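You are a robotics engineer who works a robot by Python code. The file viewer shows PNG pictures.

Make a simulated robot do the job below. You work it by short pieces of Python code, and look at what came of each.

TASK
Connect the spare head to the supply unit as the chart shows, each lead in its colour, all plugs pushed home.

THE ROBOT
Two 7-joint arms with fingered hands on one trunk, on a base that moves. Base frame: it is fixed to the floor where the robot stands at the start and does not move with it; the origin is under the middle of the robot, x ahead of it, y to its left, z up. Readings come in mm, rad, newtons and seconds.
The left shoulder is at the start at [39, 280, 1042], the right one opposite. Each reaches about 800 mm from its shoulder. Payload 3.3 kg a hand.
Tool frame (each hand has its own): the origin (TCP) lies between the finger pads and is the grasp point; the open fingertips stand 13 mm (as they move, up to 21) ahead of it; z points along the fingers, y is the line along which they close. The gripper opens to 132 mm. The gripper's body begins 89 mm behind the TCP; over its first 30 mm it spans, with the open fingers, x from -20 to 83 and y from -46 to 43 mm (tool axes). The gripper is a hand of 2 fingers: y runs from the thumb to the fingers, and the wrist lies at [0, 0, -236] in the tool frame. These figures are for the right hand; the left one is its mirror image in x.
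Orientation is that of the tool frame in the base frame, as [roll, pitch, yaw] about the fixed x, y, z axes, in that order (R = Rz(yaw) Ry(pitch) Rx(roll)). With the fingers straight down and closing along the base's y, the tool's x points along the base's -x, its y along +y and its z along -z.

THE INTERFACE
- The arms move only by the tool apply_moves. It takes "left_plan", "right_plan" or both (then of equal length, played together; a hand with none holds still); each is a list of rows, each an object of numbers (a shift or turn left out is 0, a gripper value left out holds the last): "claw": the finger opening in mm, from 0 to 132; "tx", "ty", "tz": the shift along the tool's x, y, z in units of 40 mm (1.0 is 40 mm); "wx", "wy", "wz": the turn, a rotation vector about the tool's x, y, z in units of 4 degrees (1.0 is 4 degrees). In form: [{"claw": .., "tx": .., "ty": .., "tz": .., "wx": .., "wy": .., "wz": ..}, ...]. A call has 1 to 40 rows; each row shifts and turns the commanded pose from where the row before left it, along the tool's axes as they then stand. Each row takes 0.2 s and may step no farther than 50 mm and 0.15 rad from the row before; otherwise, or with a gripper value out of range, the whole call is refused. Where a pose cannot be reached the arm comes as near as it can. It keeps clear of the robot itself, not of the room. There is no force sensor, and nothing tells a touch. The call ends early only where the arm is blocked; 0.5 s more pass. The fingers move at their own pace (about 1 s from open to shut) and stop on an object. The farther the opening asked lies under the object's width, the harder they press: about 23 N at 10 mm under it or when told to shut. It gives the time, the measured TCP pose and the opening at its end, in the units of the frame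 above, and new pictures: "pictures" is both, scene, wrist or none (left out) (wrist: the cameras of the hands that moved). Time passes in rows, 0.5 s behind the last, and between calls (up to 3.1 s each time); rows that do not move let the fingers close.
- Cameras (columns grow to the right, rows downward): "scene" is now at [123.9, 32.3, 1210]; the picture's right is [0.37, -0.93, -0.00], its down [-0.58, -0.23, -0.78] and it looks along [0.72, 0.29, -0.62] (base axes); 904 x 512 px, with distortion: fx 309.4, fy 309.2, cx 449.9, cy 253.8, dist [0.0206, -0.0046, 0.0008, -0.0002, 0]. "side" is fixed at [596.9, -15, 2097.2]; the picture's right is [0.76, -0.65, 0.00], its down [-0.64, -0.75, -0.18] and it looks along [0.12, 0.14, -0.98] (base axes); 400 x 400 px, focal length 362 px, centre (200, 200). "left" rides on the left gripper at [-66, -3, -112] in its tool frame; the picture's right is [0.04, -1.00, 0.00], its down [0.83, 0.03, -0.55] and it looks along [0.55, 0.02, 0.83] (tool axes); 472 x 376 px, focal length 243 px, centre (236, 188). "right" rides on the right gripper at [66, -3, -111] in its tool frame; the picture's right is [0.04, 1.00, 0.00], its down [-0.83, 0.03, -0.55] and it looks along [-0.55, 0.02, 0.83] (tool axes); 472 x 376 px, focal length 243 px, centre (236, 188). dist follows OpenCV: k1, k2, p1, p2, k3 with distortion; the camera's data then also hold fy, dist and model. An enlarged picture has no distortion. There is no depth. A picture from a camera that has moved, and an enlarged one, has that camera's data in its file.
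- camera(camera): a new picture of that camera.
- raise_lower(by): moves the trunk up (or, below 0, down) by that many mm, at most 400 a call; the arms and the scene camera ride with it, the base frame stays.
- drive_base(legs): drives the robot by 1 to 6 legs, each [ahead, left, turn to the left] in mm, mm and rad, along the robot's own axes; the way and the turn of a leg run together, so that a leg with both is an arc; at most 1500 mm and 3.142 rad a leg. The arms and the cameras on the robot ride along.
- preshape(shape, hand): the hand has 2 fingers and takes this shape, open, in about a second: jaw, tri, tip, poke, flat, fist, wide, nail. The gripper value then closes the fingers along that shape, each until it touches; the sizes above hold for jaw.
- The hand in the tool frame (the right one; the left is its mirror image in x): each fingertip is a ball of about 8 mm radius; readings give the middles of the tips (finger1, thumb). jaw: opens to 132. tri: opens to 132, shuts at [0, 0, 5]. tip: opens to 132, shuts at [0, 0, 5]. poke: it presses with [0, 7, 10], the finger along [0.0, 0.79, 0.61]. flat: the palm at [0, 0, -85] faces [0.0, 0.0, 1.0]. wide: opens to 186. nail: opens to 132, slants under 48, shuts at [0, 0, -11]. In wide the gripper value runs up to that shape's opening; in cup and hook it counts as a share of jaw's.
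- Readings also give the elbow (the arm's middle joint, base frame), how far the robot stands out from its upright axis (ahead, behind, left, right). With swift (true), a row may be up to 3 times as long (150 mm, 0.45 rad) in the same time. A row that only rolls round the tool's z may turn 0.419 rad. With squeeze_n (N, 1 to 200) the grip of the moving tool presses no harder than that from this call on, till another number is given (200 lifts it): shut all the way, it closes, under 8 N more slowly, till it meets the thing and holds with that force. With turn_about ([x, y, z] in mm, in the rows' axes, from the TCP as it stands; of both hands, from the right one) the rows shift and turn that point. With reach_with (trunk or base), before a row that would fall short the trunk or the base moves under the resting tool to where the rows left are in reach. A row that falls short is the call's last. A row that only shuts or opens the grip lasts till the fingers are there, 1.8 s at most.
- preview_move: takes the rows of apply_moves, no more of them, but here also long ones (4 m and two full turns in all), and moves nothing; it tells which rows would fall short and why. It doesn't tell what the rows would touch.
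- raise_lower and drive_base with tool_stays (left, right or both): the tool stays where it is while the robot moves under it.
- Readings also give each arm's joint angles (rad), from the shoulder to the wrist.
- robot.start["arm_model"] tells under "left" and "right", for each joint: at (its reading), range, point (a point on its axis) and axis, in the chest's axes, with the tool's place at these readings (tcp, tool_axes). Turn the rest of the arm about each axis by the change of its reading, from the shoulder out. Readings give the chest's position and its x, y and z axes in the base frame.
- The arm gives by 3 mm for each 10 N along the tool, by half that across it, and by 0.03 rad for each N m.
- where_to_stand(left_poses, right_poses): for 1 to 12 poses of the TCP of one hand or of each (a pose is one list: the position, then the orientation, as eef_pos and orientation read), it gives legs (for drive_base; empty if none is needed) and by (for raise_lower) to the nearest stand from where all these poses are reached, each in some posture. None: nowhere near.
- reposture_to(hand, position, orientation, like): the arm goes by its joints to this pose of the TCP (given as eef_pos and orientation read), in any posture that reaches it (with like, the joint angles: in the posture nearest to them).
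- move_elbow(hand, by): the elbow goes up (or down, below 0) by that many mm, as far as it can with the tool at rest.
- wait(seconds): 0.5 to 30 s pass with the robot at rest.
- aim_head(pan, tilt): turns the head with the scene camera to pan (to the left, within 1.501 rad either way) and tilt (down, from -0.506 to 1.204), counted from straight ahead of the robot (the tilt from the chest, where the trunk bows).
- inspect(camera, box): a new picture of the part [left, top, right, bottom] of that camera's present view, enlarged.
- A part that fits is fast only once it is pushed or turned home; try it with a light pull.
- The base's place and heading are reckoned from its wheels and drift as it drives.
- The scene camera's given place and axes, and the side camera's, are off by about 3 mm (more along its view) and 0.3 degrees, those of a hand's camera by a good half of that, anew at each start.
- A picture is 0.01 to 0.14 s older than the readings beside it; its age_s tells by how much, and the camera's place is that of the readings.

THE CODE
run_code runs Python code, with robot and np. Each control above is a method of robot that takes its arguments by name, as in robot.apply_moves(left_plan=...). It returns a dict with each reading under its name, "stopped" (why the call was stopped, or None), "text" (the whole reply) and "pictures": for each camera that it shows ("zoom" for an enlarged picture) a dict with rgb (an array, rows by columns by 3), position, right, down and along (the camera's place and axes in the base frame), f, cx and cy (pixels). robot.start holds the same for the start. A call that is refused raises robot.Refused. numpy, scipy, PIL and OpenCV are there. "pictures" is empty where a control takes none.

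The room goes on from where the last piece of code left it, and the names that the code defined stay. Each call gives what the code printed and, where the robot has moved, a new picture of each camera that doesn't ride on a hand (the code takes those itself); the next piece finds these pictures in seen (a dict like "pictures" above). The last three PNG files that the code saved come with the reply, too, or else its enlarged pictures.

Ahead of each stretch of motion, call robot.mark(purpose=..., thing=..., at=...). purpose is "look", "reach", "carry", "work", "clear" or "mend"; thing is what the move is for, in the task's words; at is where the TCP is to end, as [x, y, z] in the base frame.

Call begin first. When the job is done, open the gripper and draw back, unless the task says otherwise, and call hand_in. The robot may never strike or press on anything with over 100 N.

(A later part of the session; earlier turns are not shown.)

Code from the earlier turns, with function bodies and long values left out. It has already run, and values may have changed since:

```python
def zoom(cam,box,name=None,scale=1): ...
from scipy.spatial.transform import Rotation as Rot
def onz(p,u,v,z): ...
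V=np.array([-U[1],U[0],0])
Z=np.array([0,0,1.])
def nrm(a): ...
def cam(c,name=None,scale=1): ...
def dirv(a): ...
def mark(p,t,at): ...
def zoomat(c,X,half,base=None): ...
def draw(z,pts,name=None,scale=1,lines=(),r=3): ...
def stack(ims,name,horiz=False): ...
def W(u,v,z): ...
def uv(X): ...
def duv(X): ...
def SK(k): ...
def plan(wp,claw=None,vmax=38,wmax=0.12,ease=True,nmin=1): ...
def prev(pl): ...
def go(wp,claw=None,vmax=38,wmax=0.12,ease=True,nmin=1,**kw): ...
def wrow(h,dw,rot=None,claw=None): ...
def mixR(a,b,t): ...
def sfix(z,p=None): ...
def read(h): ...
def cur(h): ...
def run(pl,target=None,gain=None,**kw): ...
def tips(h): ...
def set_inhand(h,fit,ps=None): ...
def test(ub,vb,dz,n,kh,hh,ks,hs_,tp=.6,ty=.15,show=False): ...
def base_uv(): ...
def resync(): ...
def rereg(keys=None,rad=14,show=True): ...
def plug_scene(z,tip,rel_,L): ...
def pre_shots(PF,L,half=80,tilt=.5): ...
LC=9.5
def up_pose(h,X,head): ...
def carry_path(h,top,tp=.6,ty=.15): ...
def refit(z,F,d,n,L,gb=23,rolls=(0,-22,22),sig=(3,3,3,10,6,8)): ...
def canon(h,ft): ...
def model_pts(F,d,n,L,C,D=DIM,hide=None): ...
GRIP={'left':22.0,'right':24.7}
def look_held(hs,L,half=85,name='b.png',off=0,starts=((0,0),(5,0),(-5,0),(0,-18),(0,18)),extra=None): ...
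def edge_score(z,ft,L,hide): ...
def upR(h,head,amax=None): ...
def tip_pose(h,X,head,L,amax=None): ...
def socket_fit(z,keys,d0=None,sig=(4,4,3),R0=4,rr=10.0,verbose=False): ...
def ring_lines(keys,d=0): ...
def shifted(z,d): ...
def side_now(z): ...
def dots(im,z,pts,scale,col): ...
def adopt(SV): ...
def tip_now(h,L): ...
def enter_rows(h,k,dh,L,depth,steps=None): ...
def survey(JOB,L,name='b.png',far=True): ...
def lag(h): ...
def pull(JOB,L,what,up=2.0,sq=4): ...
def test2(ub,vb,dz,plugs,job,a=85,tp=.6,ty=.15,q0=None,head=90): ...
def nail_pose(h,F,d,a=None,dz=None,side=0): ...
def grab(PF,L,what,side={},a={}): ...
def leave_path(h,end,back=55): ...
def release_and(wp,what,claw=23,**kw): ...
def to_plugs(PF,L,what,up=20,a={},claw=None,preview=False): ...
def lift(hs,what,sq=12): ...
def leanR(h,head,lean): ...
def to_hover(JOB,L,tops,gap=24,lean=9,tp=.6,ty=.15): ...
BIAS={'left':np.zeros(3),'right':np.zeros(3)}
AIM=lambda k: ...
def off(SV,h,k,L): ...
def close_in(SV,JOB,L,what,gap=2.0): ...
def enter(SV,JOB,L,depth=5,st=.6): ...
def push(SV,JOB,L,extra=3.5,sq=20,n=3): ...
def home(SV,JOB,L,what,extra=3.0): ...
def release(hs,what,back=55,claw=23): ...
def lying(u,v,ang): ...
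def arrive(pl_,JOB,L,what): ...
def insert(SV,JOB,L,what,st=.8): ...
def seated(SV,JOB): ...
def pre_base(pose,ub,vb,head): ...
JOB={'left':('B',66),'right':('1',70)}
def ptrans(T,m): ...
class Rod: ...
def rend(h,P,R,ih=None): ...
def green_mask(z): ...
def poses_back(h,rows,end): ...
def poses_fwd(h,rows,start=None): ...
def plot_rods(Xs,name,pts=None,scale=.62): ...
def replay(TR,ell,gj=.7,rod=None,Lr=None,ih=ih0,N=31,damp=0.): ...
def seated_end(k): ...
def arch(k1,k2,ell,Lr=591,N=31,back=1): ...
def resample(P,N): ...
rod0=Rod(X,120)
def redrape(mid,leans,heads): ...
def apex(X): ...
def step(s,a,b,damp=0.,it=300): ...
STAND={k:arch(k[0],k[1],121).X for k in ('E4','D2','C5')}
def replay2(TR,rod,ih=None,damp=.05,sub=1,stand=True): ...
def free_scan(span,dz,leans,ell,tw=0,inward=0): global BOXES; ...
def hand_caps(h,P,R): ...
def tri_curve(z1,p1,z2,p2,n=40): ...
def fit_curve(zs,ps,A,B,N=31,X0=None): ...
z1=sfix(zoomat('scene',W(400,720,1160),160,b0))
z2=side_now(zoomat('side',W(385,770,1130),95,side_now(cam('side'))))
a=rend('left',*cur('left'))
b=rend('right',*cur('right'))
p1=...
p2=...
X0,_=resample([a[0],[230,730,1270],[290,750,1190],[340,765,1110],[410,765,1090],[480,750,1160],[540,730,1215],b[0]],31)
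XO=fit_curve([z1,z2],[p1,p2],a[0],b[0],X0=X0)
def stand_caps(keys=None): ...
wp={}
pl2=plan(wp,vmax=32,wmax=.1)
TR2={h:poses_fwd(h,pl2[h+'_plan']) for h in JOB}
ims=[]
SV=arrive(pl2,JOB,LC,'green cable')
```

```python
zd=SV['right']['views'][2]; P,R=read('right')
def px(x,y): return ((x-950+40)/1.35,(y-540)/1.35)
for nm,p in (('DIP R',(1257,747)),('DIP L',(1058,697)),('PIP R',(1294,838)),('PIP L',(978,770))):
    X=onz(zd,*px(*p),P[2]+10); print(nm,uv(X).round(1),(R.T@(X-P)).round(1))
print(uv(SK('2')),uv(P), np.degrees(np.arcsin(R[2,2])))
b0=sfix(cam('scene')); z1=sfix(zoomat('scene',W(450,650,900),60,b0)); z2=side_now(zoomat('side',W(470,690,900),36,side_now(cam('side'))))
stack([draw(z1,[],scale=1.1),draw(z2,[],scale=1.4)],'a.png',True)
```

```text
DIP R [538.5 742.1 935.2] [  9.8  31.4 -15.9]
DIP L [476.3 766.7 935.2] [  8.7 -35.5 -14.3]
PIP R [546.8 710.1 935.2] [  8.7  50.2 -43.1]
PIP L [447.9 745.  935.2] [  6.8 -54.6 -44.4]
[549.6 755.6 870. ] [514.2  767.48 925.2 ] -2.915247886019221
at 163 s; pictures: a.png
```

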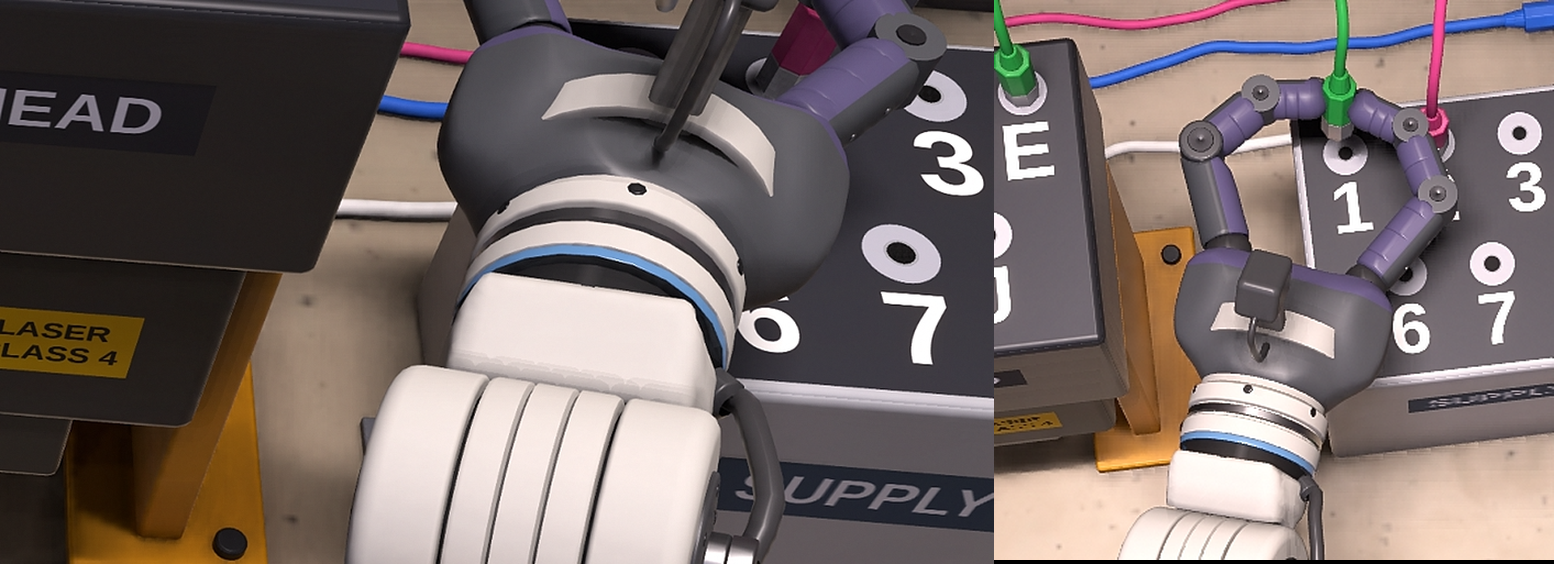

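```python
def close_in2(SV,JOB,L,what,rot={},gap=2.0):
    wp={}
    for h,(k,hd) in JOB.items():
        P,R=cur(h); F,d,n=SV[h]['f3']; tip=F+d*L+(P-SV[h]['ps'][0]); dlt=off(SV,h,k,L)[0]+Z*gap; lat=dlt-Z*dlt[2]
        Q=rot.get(h,np.eye(3)); P2=tip+Q@(P-tip)
        wp[h]=[(P2+lat+Z*dlt[2]*.55,Q@R),(P2+dlt,Q@R)]
    mark('work',what,list(wp.values())[0][-1][0]-Z*(L+gap))
    go(wp,vmax=9,wmax=.04); return survey(JOB,L)
JOB={'left':('B',66),'right':('1',65)}
Q=Rot.from_rotvec(Z*np.radians(-5)).as_matrix()@Rot.from_rotvec(np.cross(Z,dirv(70))*np.radians(-2)).as_matrix()
print(np.degrees(np.arcsin((Q@cur('right')[1])[2,2])))
SV=close_in2(SV,JOB,LC,'green cable',{'right':Q})
```

```text
-0.9411828753619538
left read [ 264.1  769.6 1025.9] lag [-0.1  2.3  2.8] rot [ 0.1 -0.   0.2] grip 8.3 q [ 0.77 -0.1  -1.    0.99  0.29 -0.2   2.14]
right read [519.2 769.8 900.9] lag [ 1.   1.1 -0.5] rot [-0.3  0.3 -0.3] grip 8.3 q [ 0.58 -0.15 -0.45  0.53  0.99  0.14  2.05]
left dh [ 1.3 -1.6  0.9] | hand tip [-1.   2.5  3.9] face z 13.4 tilt [-2.7 -7.1] | all tip [-1.2  2.2  4.3] face z 13.7 tilt [-2.7 -7.1]
left in hand: face [ 21.4  -0.6 -12.5] a 94.8 yaw 0.7 | grip 21.4 behind face, e 1.3
right dh [0.5 0.9 0.8] | hand tip [ 1.5  1.7 -0.3] face z 8.9 tilt [ -6.4 -11. ] | all tip [ 1.4  1.6 -0. ] face z 9.3 tilt [ -5.9 -10. ]
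right in hand: face [-21.1  -1.3 -11.5] a 100.4 yaw 0.2 | grip 20.7 behind face, e 4.3
at 166 s; pictures: scene, side, b.png
```

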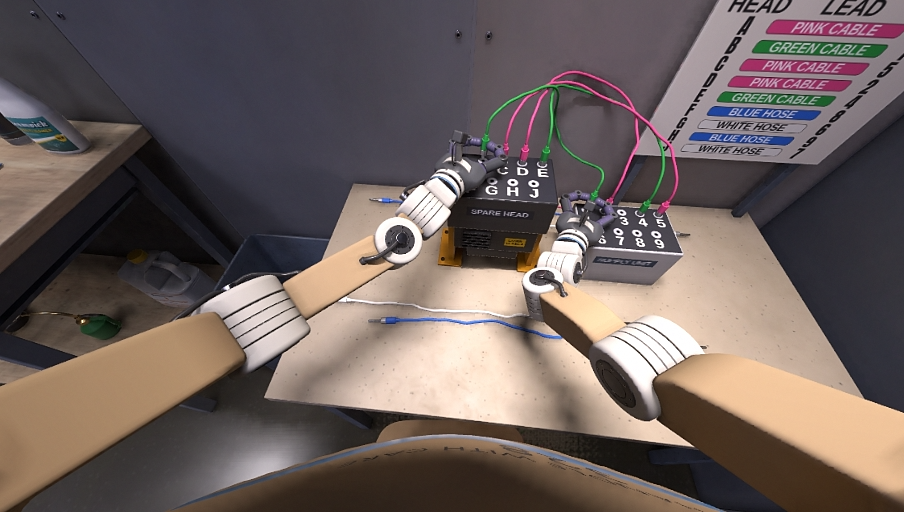

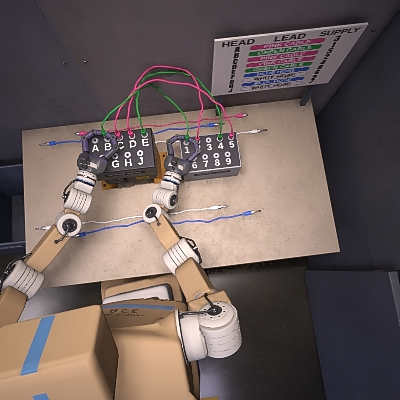

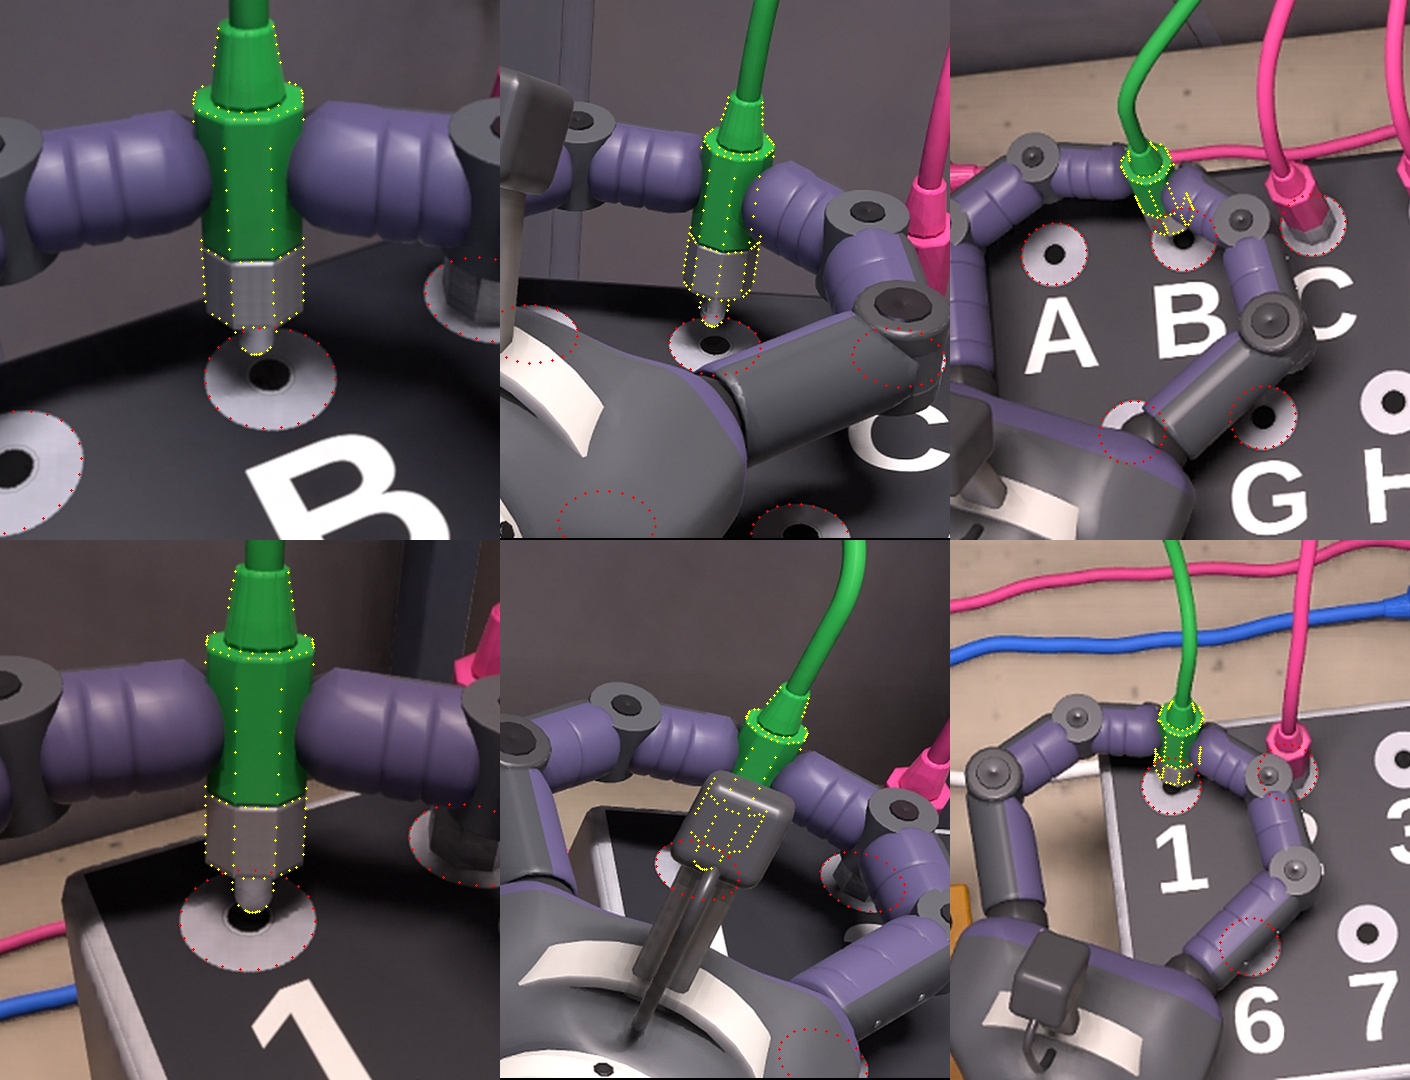

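```python
SV=enter(SV,JOB,LC,st=.8); print({h:off(SV,h,k,LC)[0].round(1) for h,(k,hd) in JOB.items()})
```

```text
left read [ 264.5  763.7 1017.3] lag [0.5 1.3 3.4] rot [ 0.2 -0.1  0. ] grip 8.3 q [ 0.77 -0.09 -1.06  0.98  0.33 -0.19  2.18]
right read [516.4 767.4 896.7] lag [2.2 4.2 0.3] rot [ 0.3 -0.3 -0.2] grip 8.2 q [ 0.61 -0.19 -0.4   0.43  1.    0.23  2.06]
left dh [ 1.8 -1.7 -0.1] | hand tip [-0.5 -1.1 -3.7] face z 5.7 tilt [-2.8 -5.9] | all tip [ 0.   0.1 -3.1] face z 6.4 tilt [-0.8 -1.5]
left in hand: face [21.  -0.4 -9.8] a 89.1 yaw 1.2 | grip 21.0 behind face, e 1.9
right dh [ 2.   1.  -1.9] | hand tip [-0.6 -1.2 -1.6] face z 7.6 tilt [ -2.8 -12.5] | all tip [-0.   0.  -1.5] face z 7.9 tilt [-1.  -8.5]
right in hand: face [-20.8   0.1 -10.3] a 97.6 yaw 3.6 | grip 20.4 behind face, e 4.4
{'left': array([0.2, 0.5, 3.1]), 'right': array([0.3, 0.5, 1.5])}
at 167 s; pictures: scene, side, b.png
```

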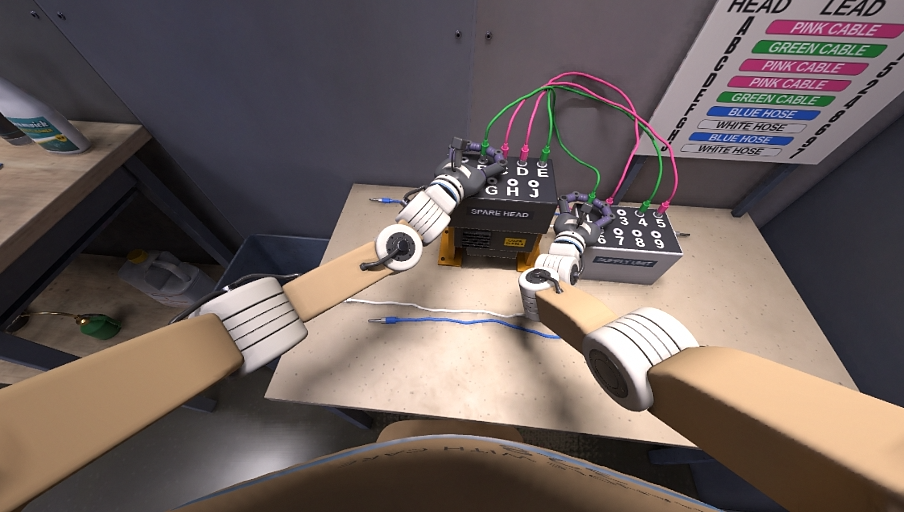

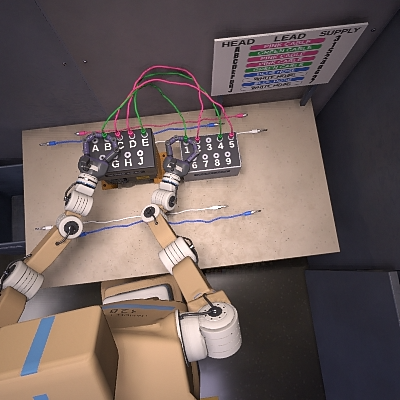

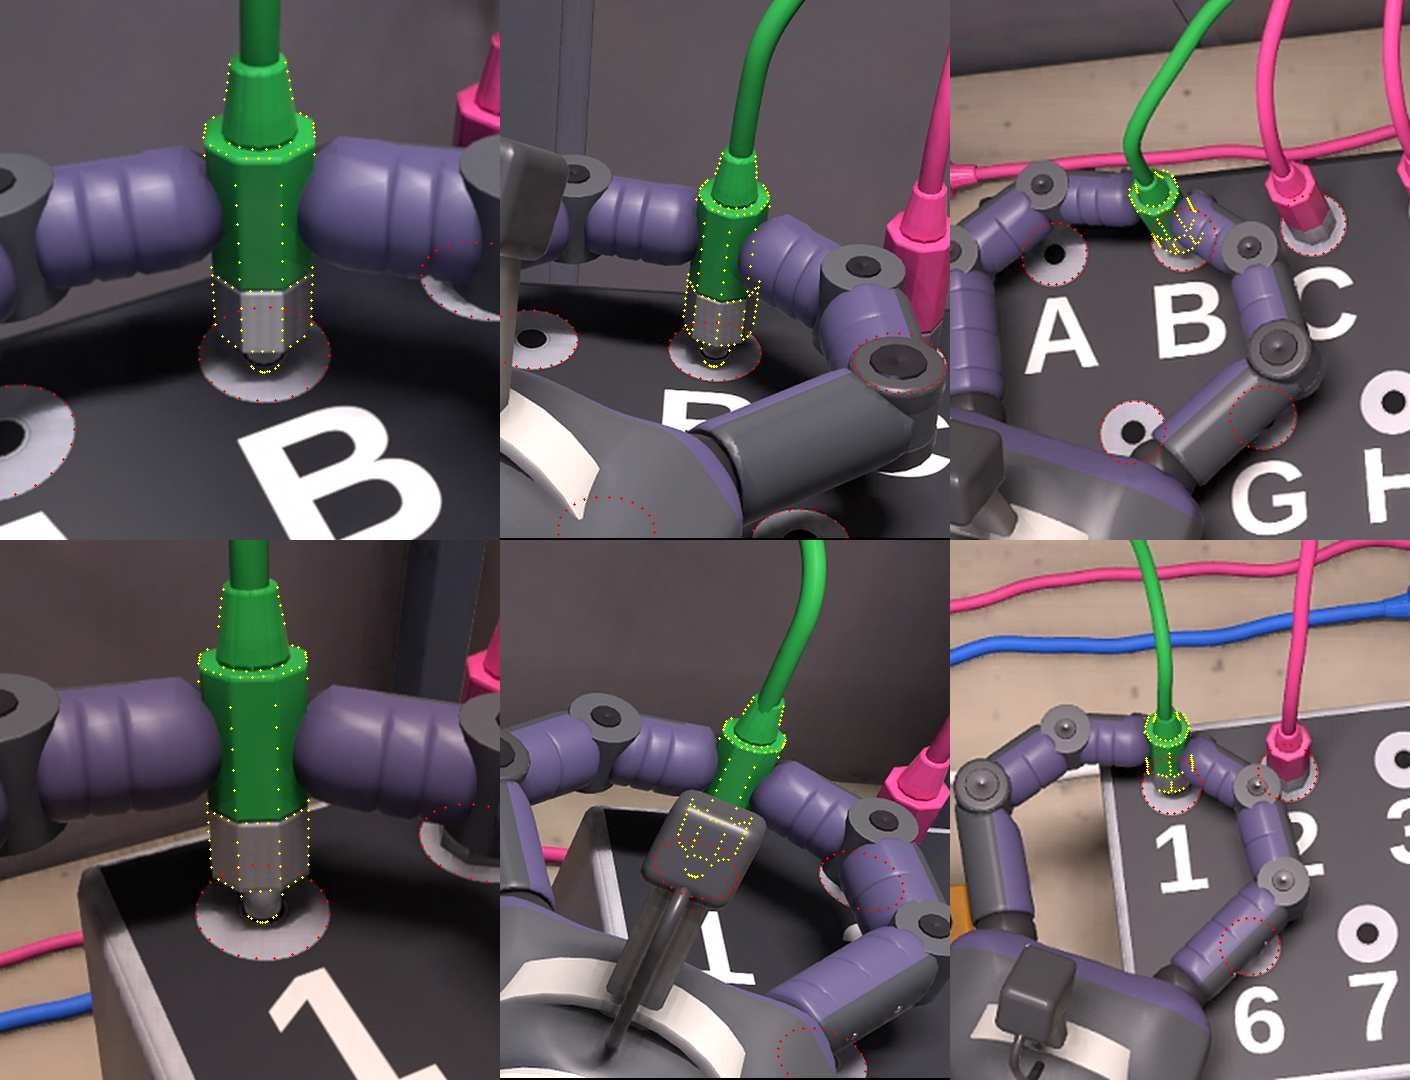

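```python
F,d,n=SV['right']['f3']; g=F-d*GRIP['right']-AIM('1'); lat=-(g-Z*g[2]); print(duv(lat))
rot=np.cross(Z,dirv(65))*2.0
run({'right_plan':[wrow('right',lat*.5-Z*1.2-Z*.2,rot=rot*.5),wrow('right',lat*.5-Z*1.8-Z*.2,rot=rot*.5)]}); SV=survey(JOB,LC)
```

```text
[-0.5  -4.04 -0.  ]
right read [515.6 763.3 894.7] lag [1.9 4.1 1.7] rot [ 0.   0.1 -0. ] grip 7.4 q [ 0.54 -0.13 -0.5   0.61  1.    0.06  2.03]
left dh [ 1.6 -1.8  0.4] | hand tip [ 0.1  0.3 -4.2] face z 5.3 tilt [-1.2 -2.2] | all tip [ 0.2  0.7 -3.8] face z 5.7 tilt [-0.6 -0.6]
left in hand: face [21.1 -0.3 -9.4] a 88.0 yaw 1.4 | grip 21.2 behind face, e 1.9
right dh [ 1.2  0.7 -0.9] | hand tip [-2.  -5.6 -3.7] face z 5.6 tilt [ -4.7 -11.7] | all tip [-2.1 -5.8 -3.4] face z 5.9 tilt [-3.4 -9.2]
right in hand: face [-20.4  -0.5 -11.9] a 96.9 yaw 2.0 | grip 20.2 behind face, e 2.5
at 168 s; pictures: scene, side, b.png
```

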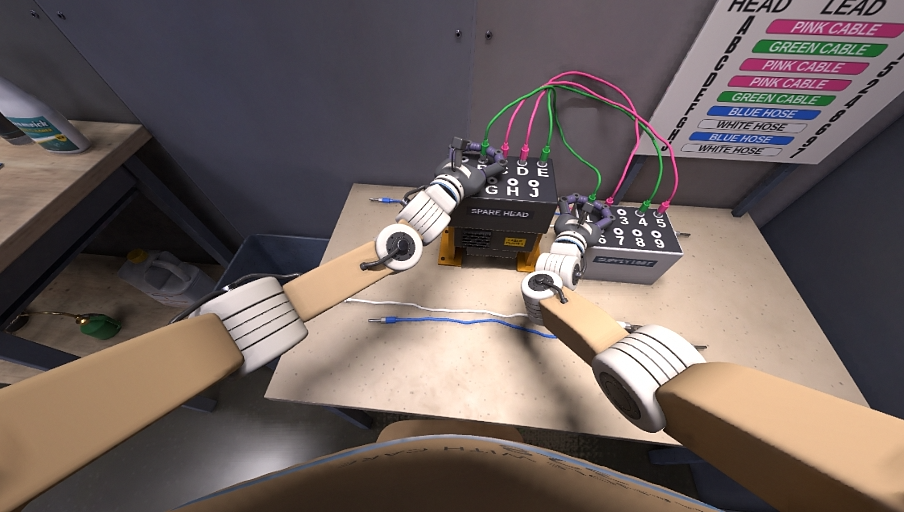

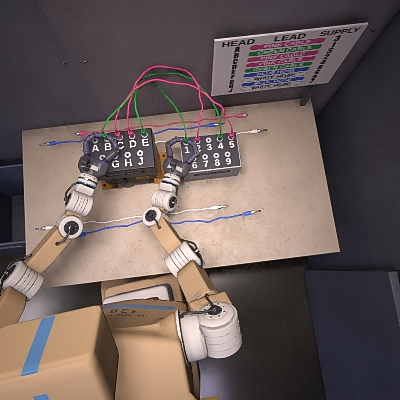

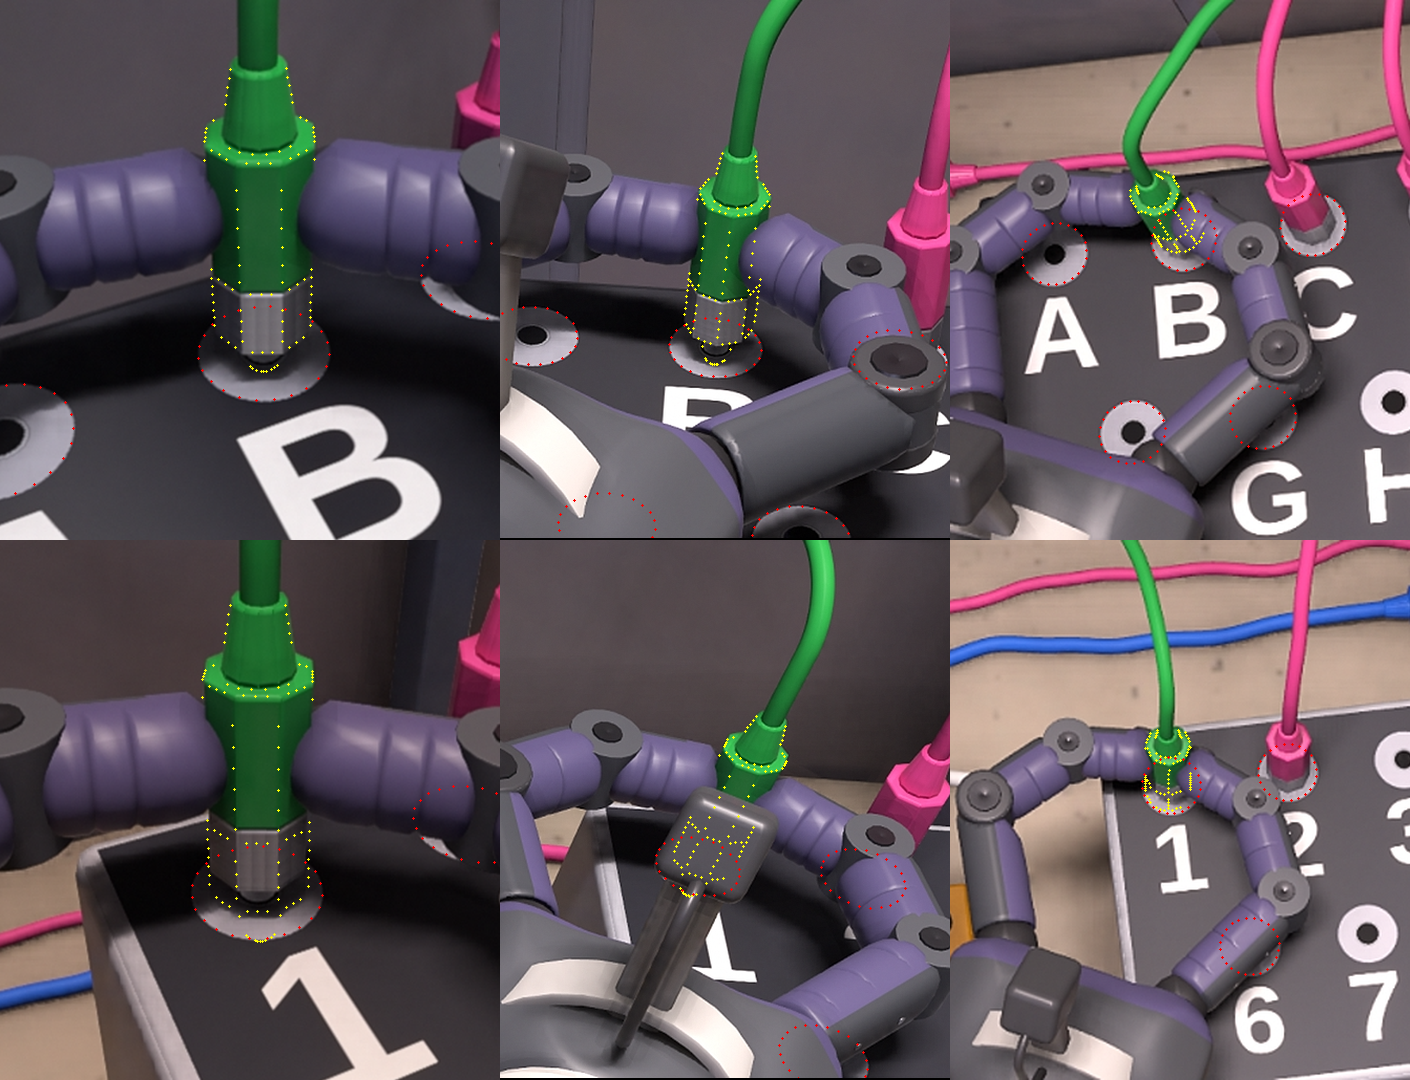

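```python
def assume_in(h,k,zf):
    P,R=read(h); hd=nrm(R[:,2]-Z*R[2,2]); set_inhand(h,canon(h,(AIM(k)+BIAS[h]*2+Z*zf,-Z,-hd)),(P,R))
assume_in('right','1',6); SV=survey(JOB,LC); o={h:off(SV,h,k,LC)[0].round(1) for h,(k,hd) in JOB.items()}; print(o)
if all(np.linalg.norm(x[:2])<1.6 and x[2]>1.2 for x in o.values()):
    SV=home(SV,JOB,LC,'green cable'); print(seated(SV,JOB))
```

```text
right in hand: face [-20.   -1.2  -6.9] a 87.1 yaw 1.1 | grip 20.3 behind face, e 4.1
left dh [ 1.5 -1.8  0.4] | hand tip [ 0.3  0.7 -4. ] face z 5.5 tilt [-0.7 -0.8] | all tip [ 0.6  1.5 -3.9] face z 5.6 tilt [-0.1  0.6]
left in hand: face [21.2 -0.3 -8.7] a 86.8 yaw 1.5 | grip 21.3 behind face, e 2.1
right dh [ 1.2  0.7 -0.9] | hand tip [ 0.9  1.9 -3.3] face z 6.2 tilt [0.7 1.4] | all tip [ 1.   2.  -3.4] face z 6.1 tilt [0.8 1.3]
right in hand: face [-19.9  -0.9  -5.5] a 85.6 yaw 1.3 | grip 20.3 behind face, e 5.0
{'left': array([-0.9, -0.5,  3.9]), 'right': array([-1.6, -0.7,  3.4])}
at 168 s; pictures: b.png
```

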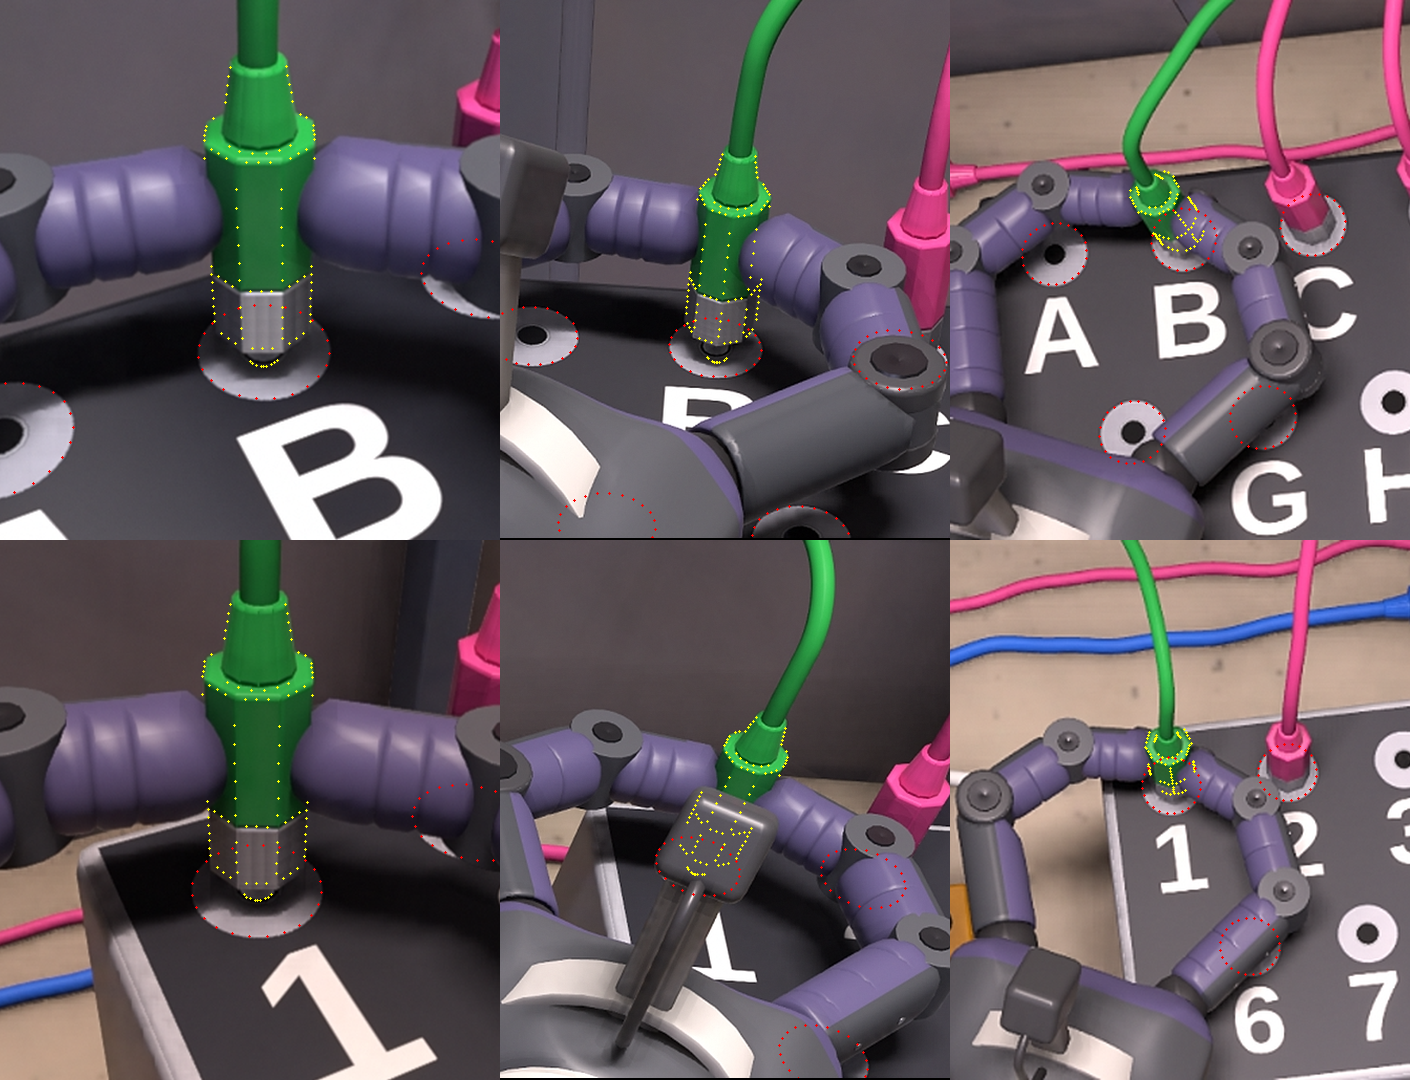

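```python
pl3={}
for h,(k,hd) in JOB.items():
    dz=SV[h]['f3'][0][2]-SK(k)[2]+3.0
    pl3[h+'_plan']=[wrow(h,-Z*dz/3,claw=0) for i in range(3)]
run(pl3,squeeze_n=19); SV=survey(JOB,LC); print(seated(SV,JOB))
```

```text
left read [ 264.8  764.1 1010.5] lag [0.7 1.6 5.2] rot [ 0.3 -0.2  0. ] grip 7.7 q [ 0.77 -0.11 -1.05  0.94  0.33 -0.16  2.18]
right read [514.4 762.8 888.9] lag [0.6 3.6 5. ] rot [ 0.3 -0.1 -0.2] grip 6.5 q [ 0.59 -0.17 -0.44  0.48  0.99  0.15  2.07]
left dh [ 1.8 -1.1 -1.4] | hand tip [-0.5 -0.8 -8.6] face z 0.9 tilt [-1.1 -1.7] | all tip [-0.5 -0.9 -8.3] face z 1.2 tilt [-1.  -1.4]
left in hand: face [ 20.8   0.  -10.8] a 89.3 yaw 1.4 | grip 20.8 behind face, e 0.9
right dh [ 0.7  0.8 -0.8] | hand tip [ 0.2  0.4 -9.2] face z 0.3 tilt [-0.4 -0.2] | all tip [-0.1 -0.1 -8.6] face z 0.9 tilt [0.  0.6]
right in hand: face [-19.1  -0.6  -6.9] a 86.9 yaw 0.9 | grip 19.4 behind face, e 4.1
{'left': 0.09, 'right': 0.46}
at 169 s; pictures: scene, side, b.png
```

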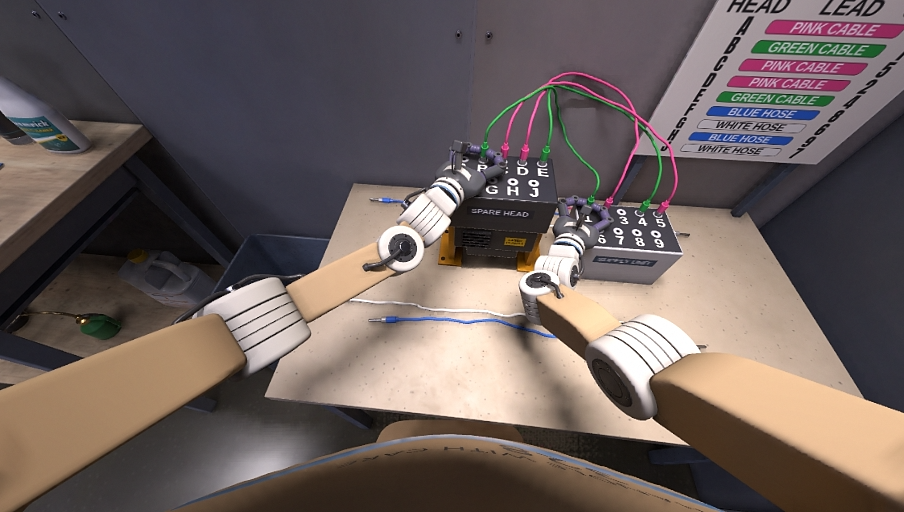

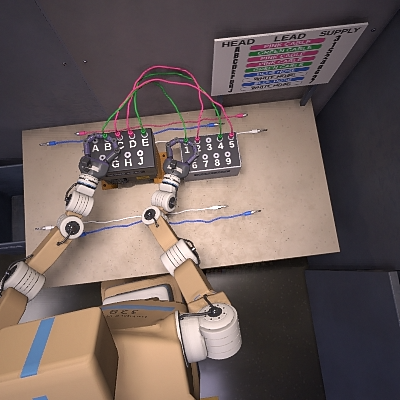

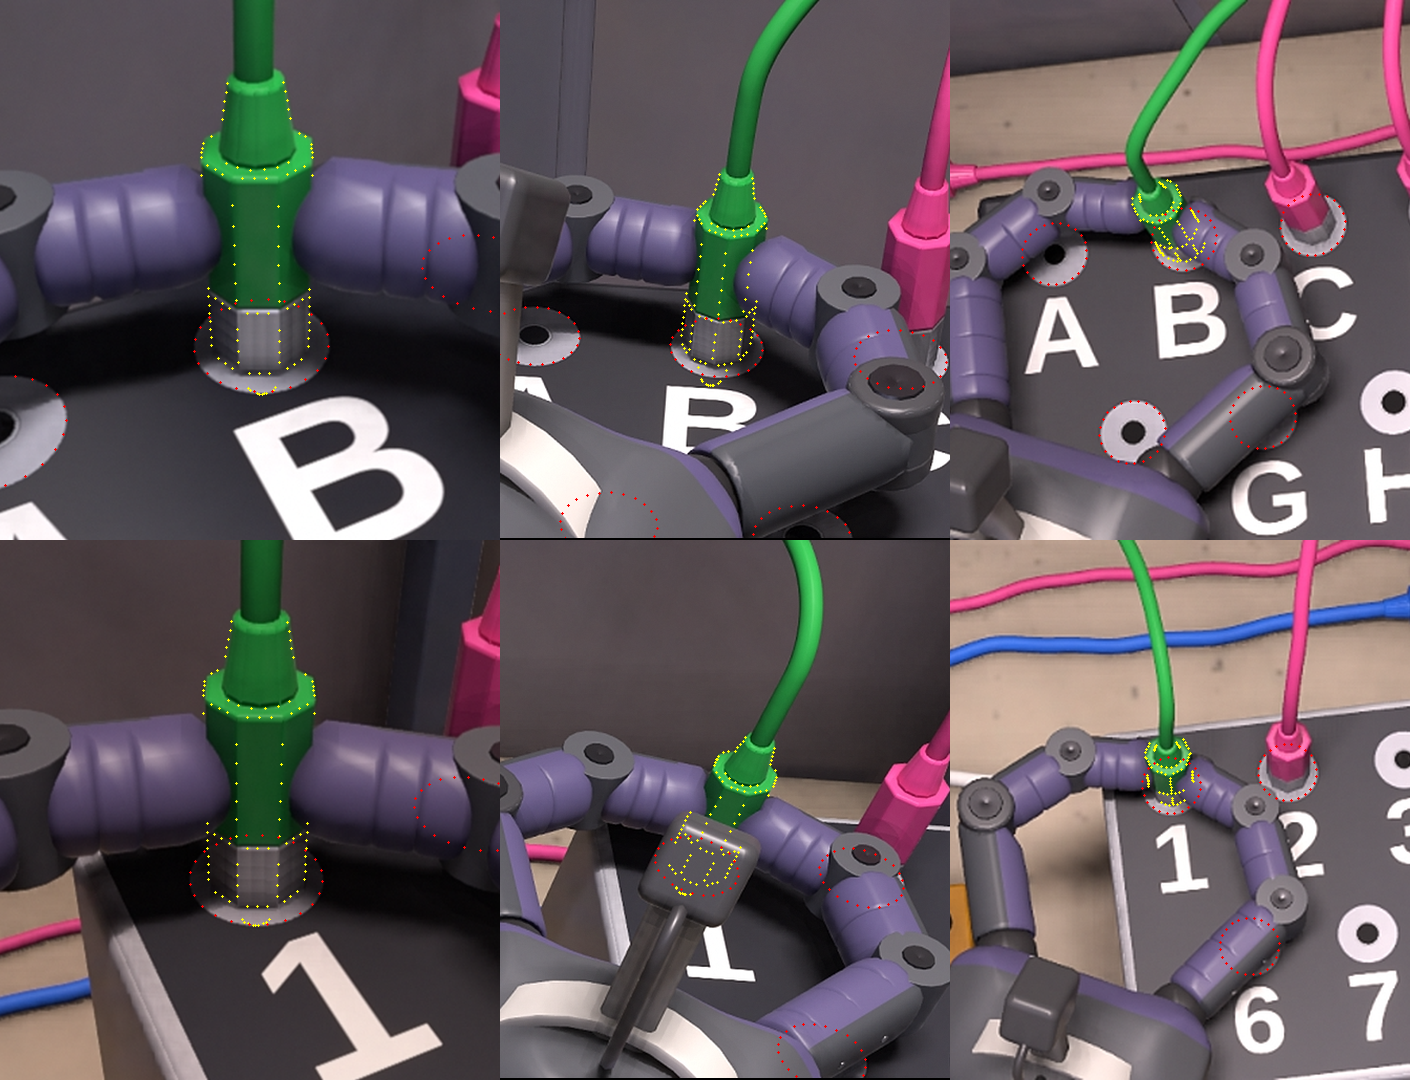

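```python
SV=pull(JOB,LC,'green cable'); print(seated(SV,JOB))
```

```text
left read [ 264.4  763.7 1013.3] lag [0.3 1.3 0.8] rot [ 0.1  0.  -0. ] grip 7.9 q [ 0.76 -0.09 -1.05  0.99  0.33 -0.19  2.17]
right read [516.  763.  889.9] lag [ 2.3  3.8 -1. ] rot [-0.2  0.  -0.2] grip 6.5 q [ 0.54 -0.14 -0.49  0.6   1.    0.07  2.04]
left dh [ 2.  -1.4  0.9] | hand tip [-0.1 -0.1 -9.2] face z 0.3 tilt [-0.8 -1.8] | all tip [ 0.   0.1 -9.2] face z 0.3 tilt [-0.6 -1.5]
left in hand: face [22.  -0.6 -9.3] a 88.8 yaw 0.9 | grip 22.0 behind face, e 2.3
right dh [ 1.3  0.5 -0.9] | hand tip [-0.1 -0.2 -9. ] face z 0.5 tilt [-2.3 -2.3] | all tip [-0.1 -0.1 -9.1] face z 0.4 tilt [-1.9 -2.1]
right in hand: face [-20.9  -1.3  -6.9] a 89.6 yaw 0.2 | grip 20.9 behind face, e 4.9
{'left': 0.28, 'right': 0.31}
at 170 s; pictures: scene, side, b.png
```

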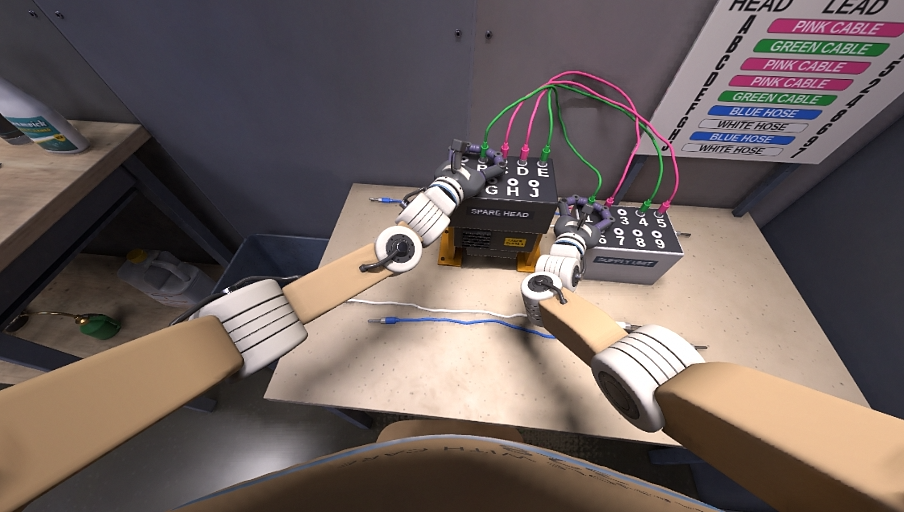

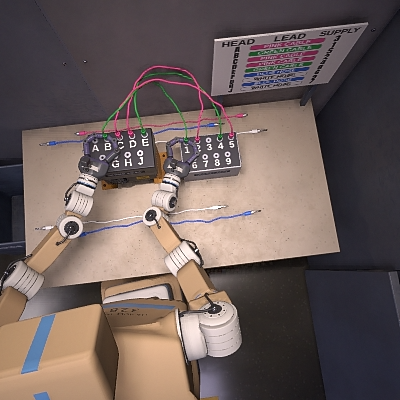

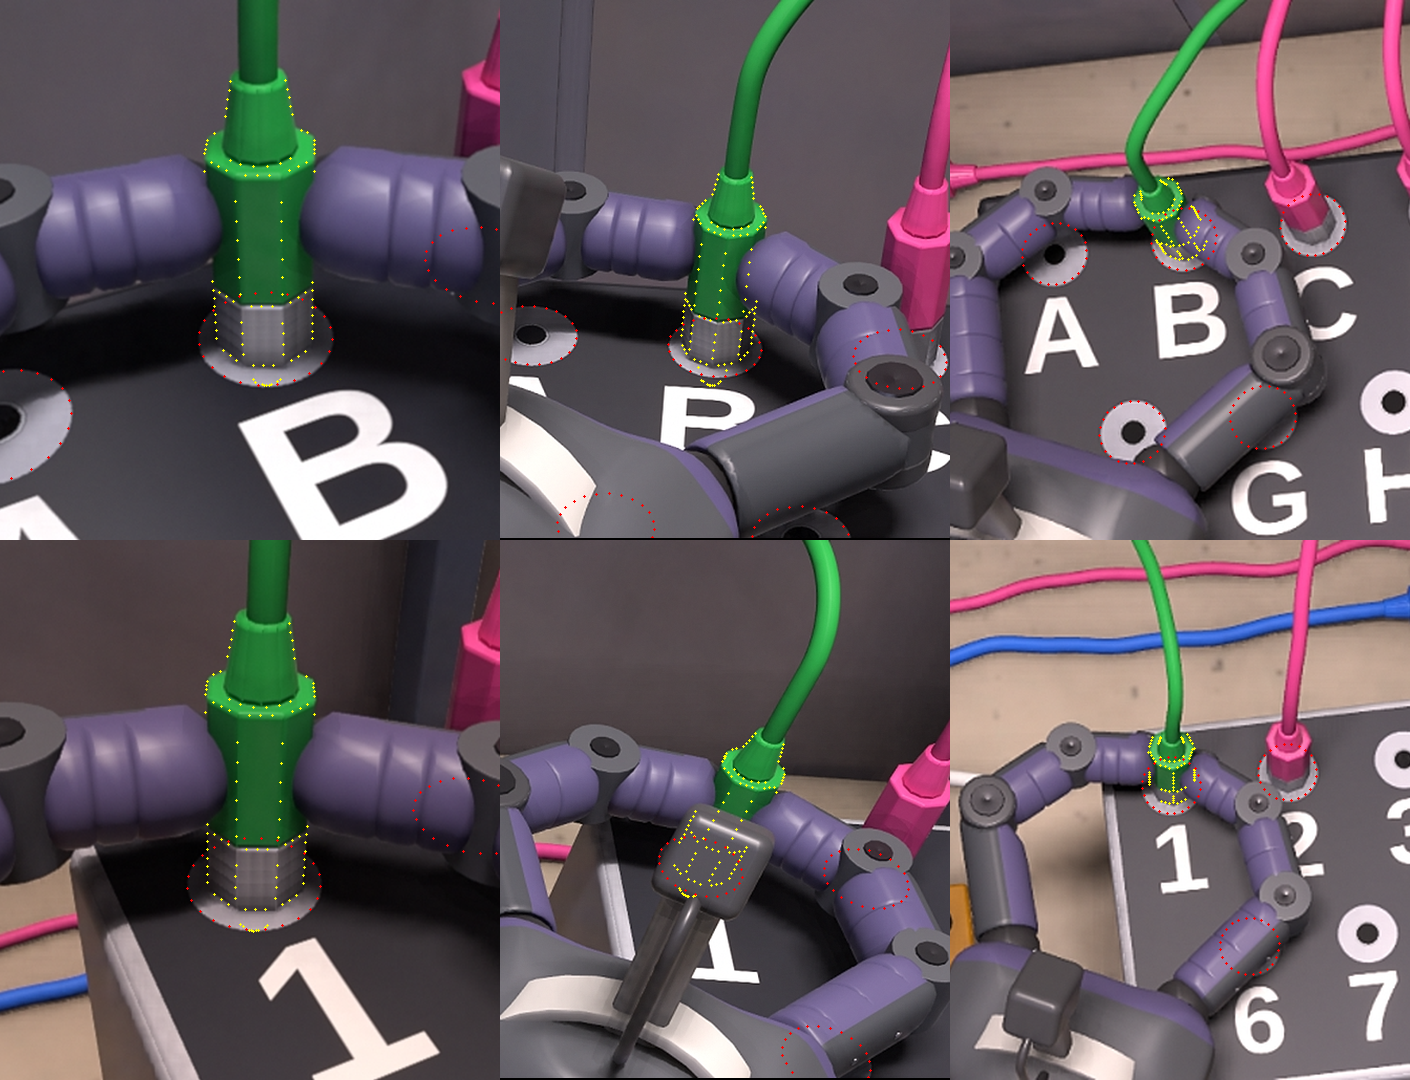

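```python
b0=sfix(cam('scene')); z1=sfix(zoomat('scene',W(40,860,745),60,b0)); z2=side_now(zoomat('side',W(50,860,745),45,side_now(cam('side'))))
z3=sfix(zoom('scene',[440,10,520,55])); z4=side_now(zoomat('side',W(140,930,1200),35,side_now(cam('side'))))
z5=side_now(zoomat('side',W(740,860,745),42,side_now(cam('side'))))
draw(z1,[],'a.png',scale=1.5); stack([draw(z2,[],scale=2),draw(z5,[],scale=2)],'b.png',True); stack([draw(z3,[]),draw(z4,[],scale=1.3)],'c.png',True)
```

```text
at 170 s; pictures: a.png, b.png, c.png
```

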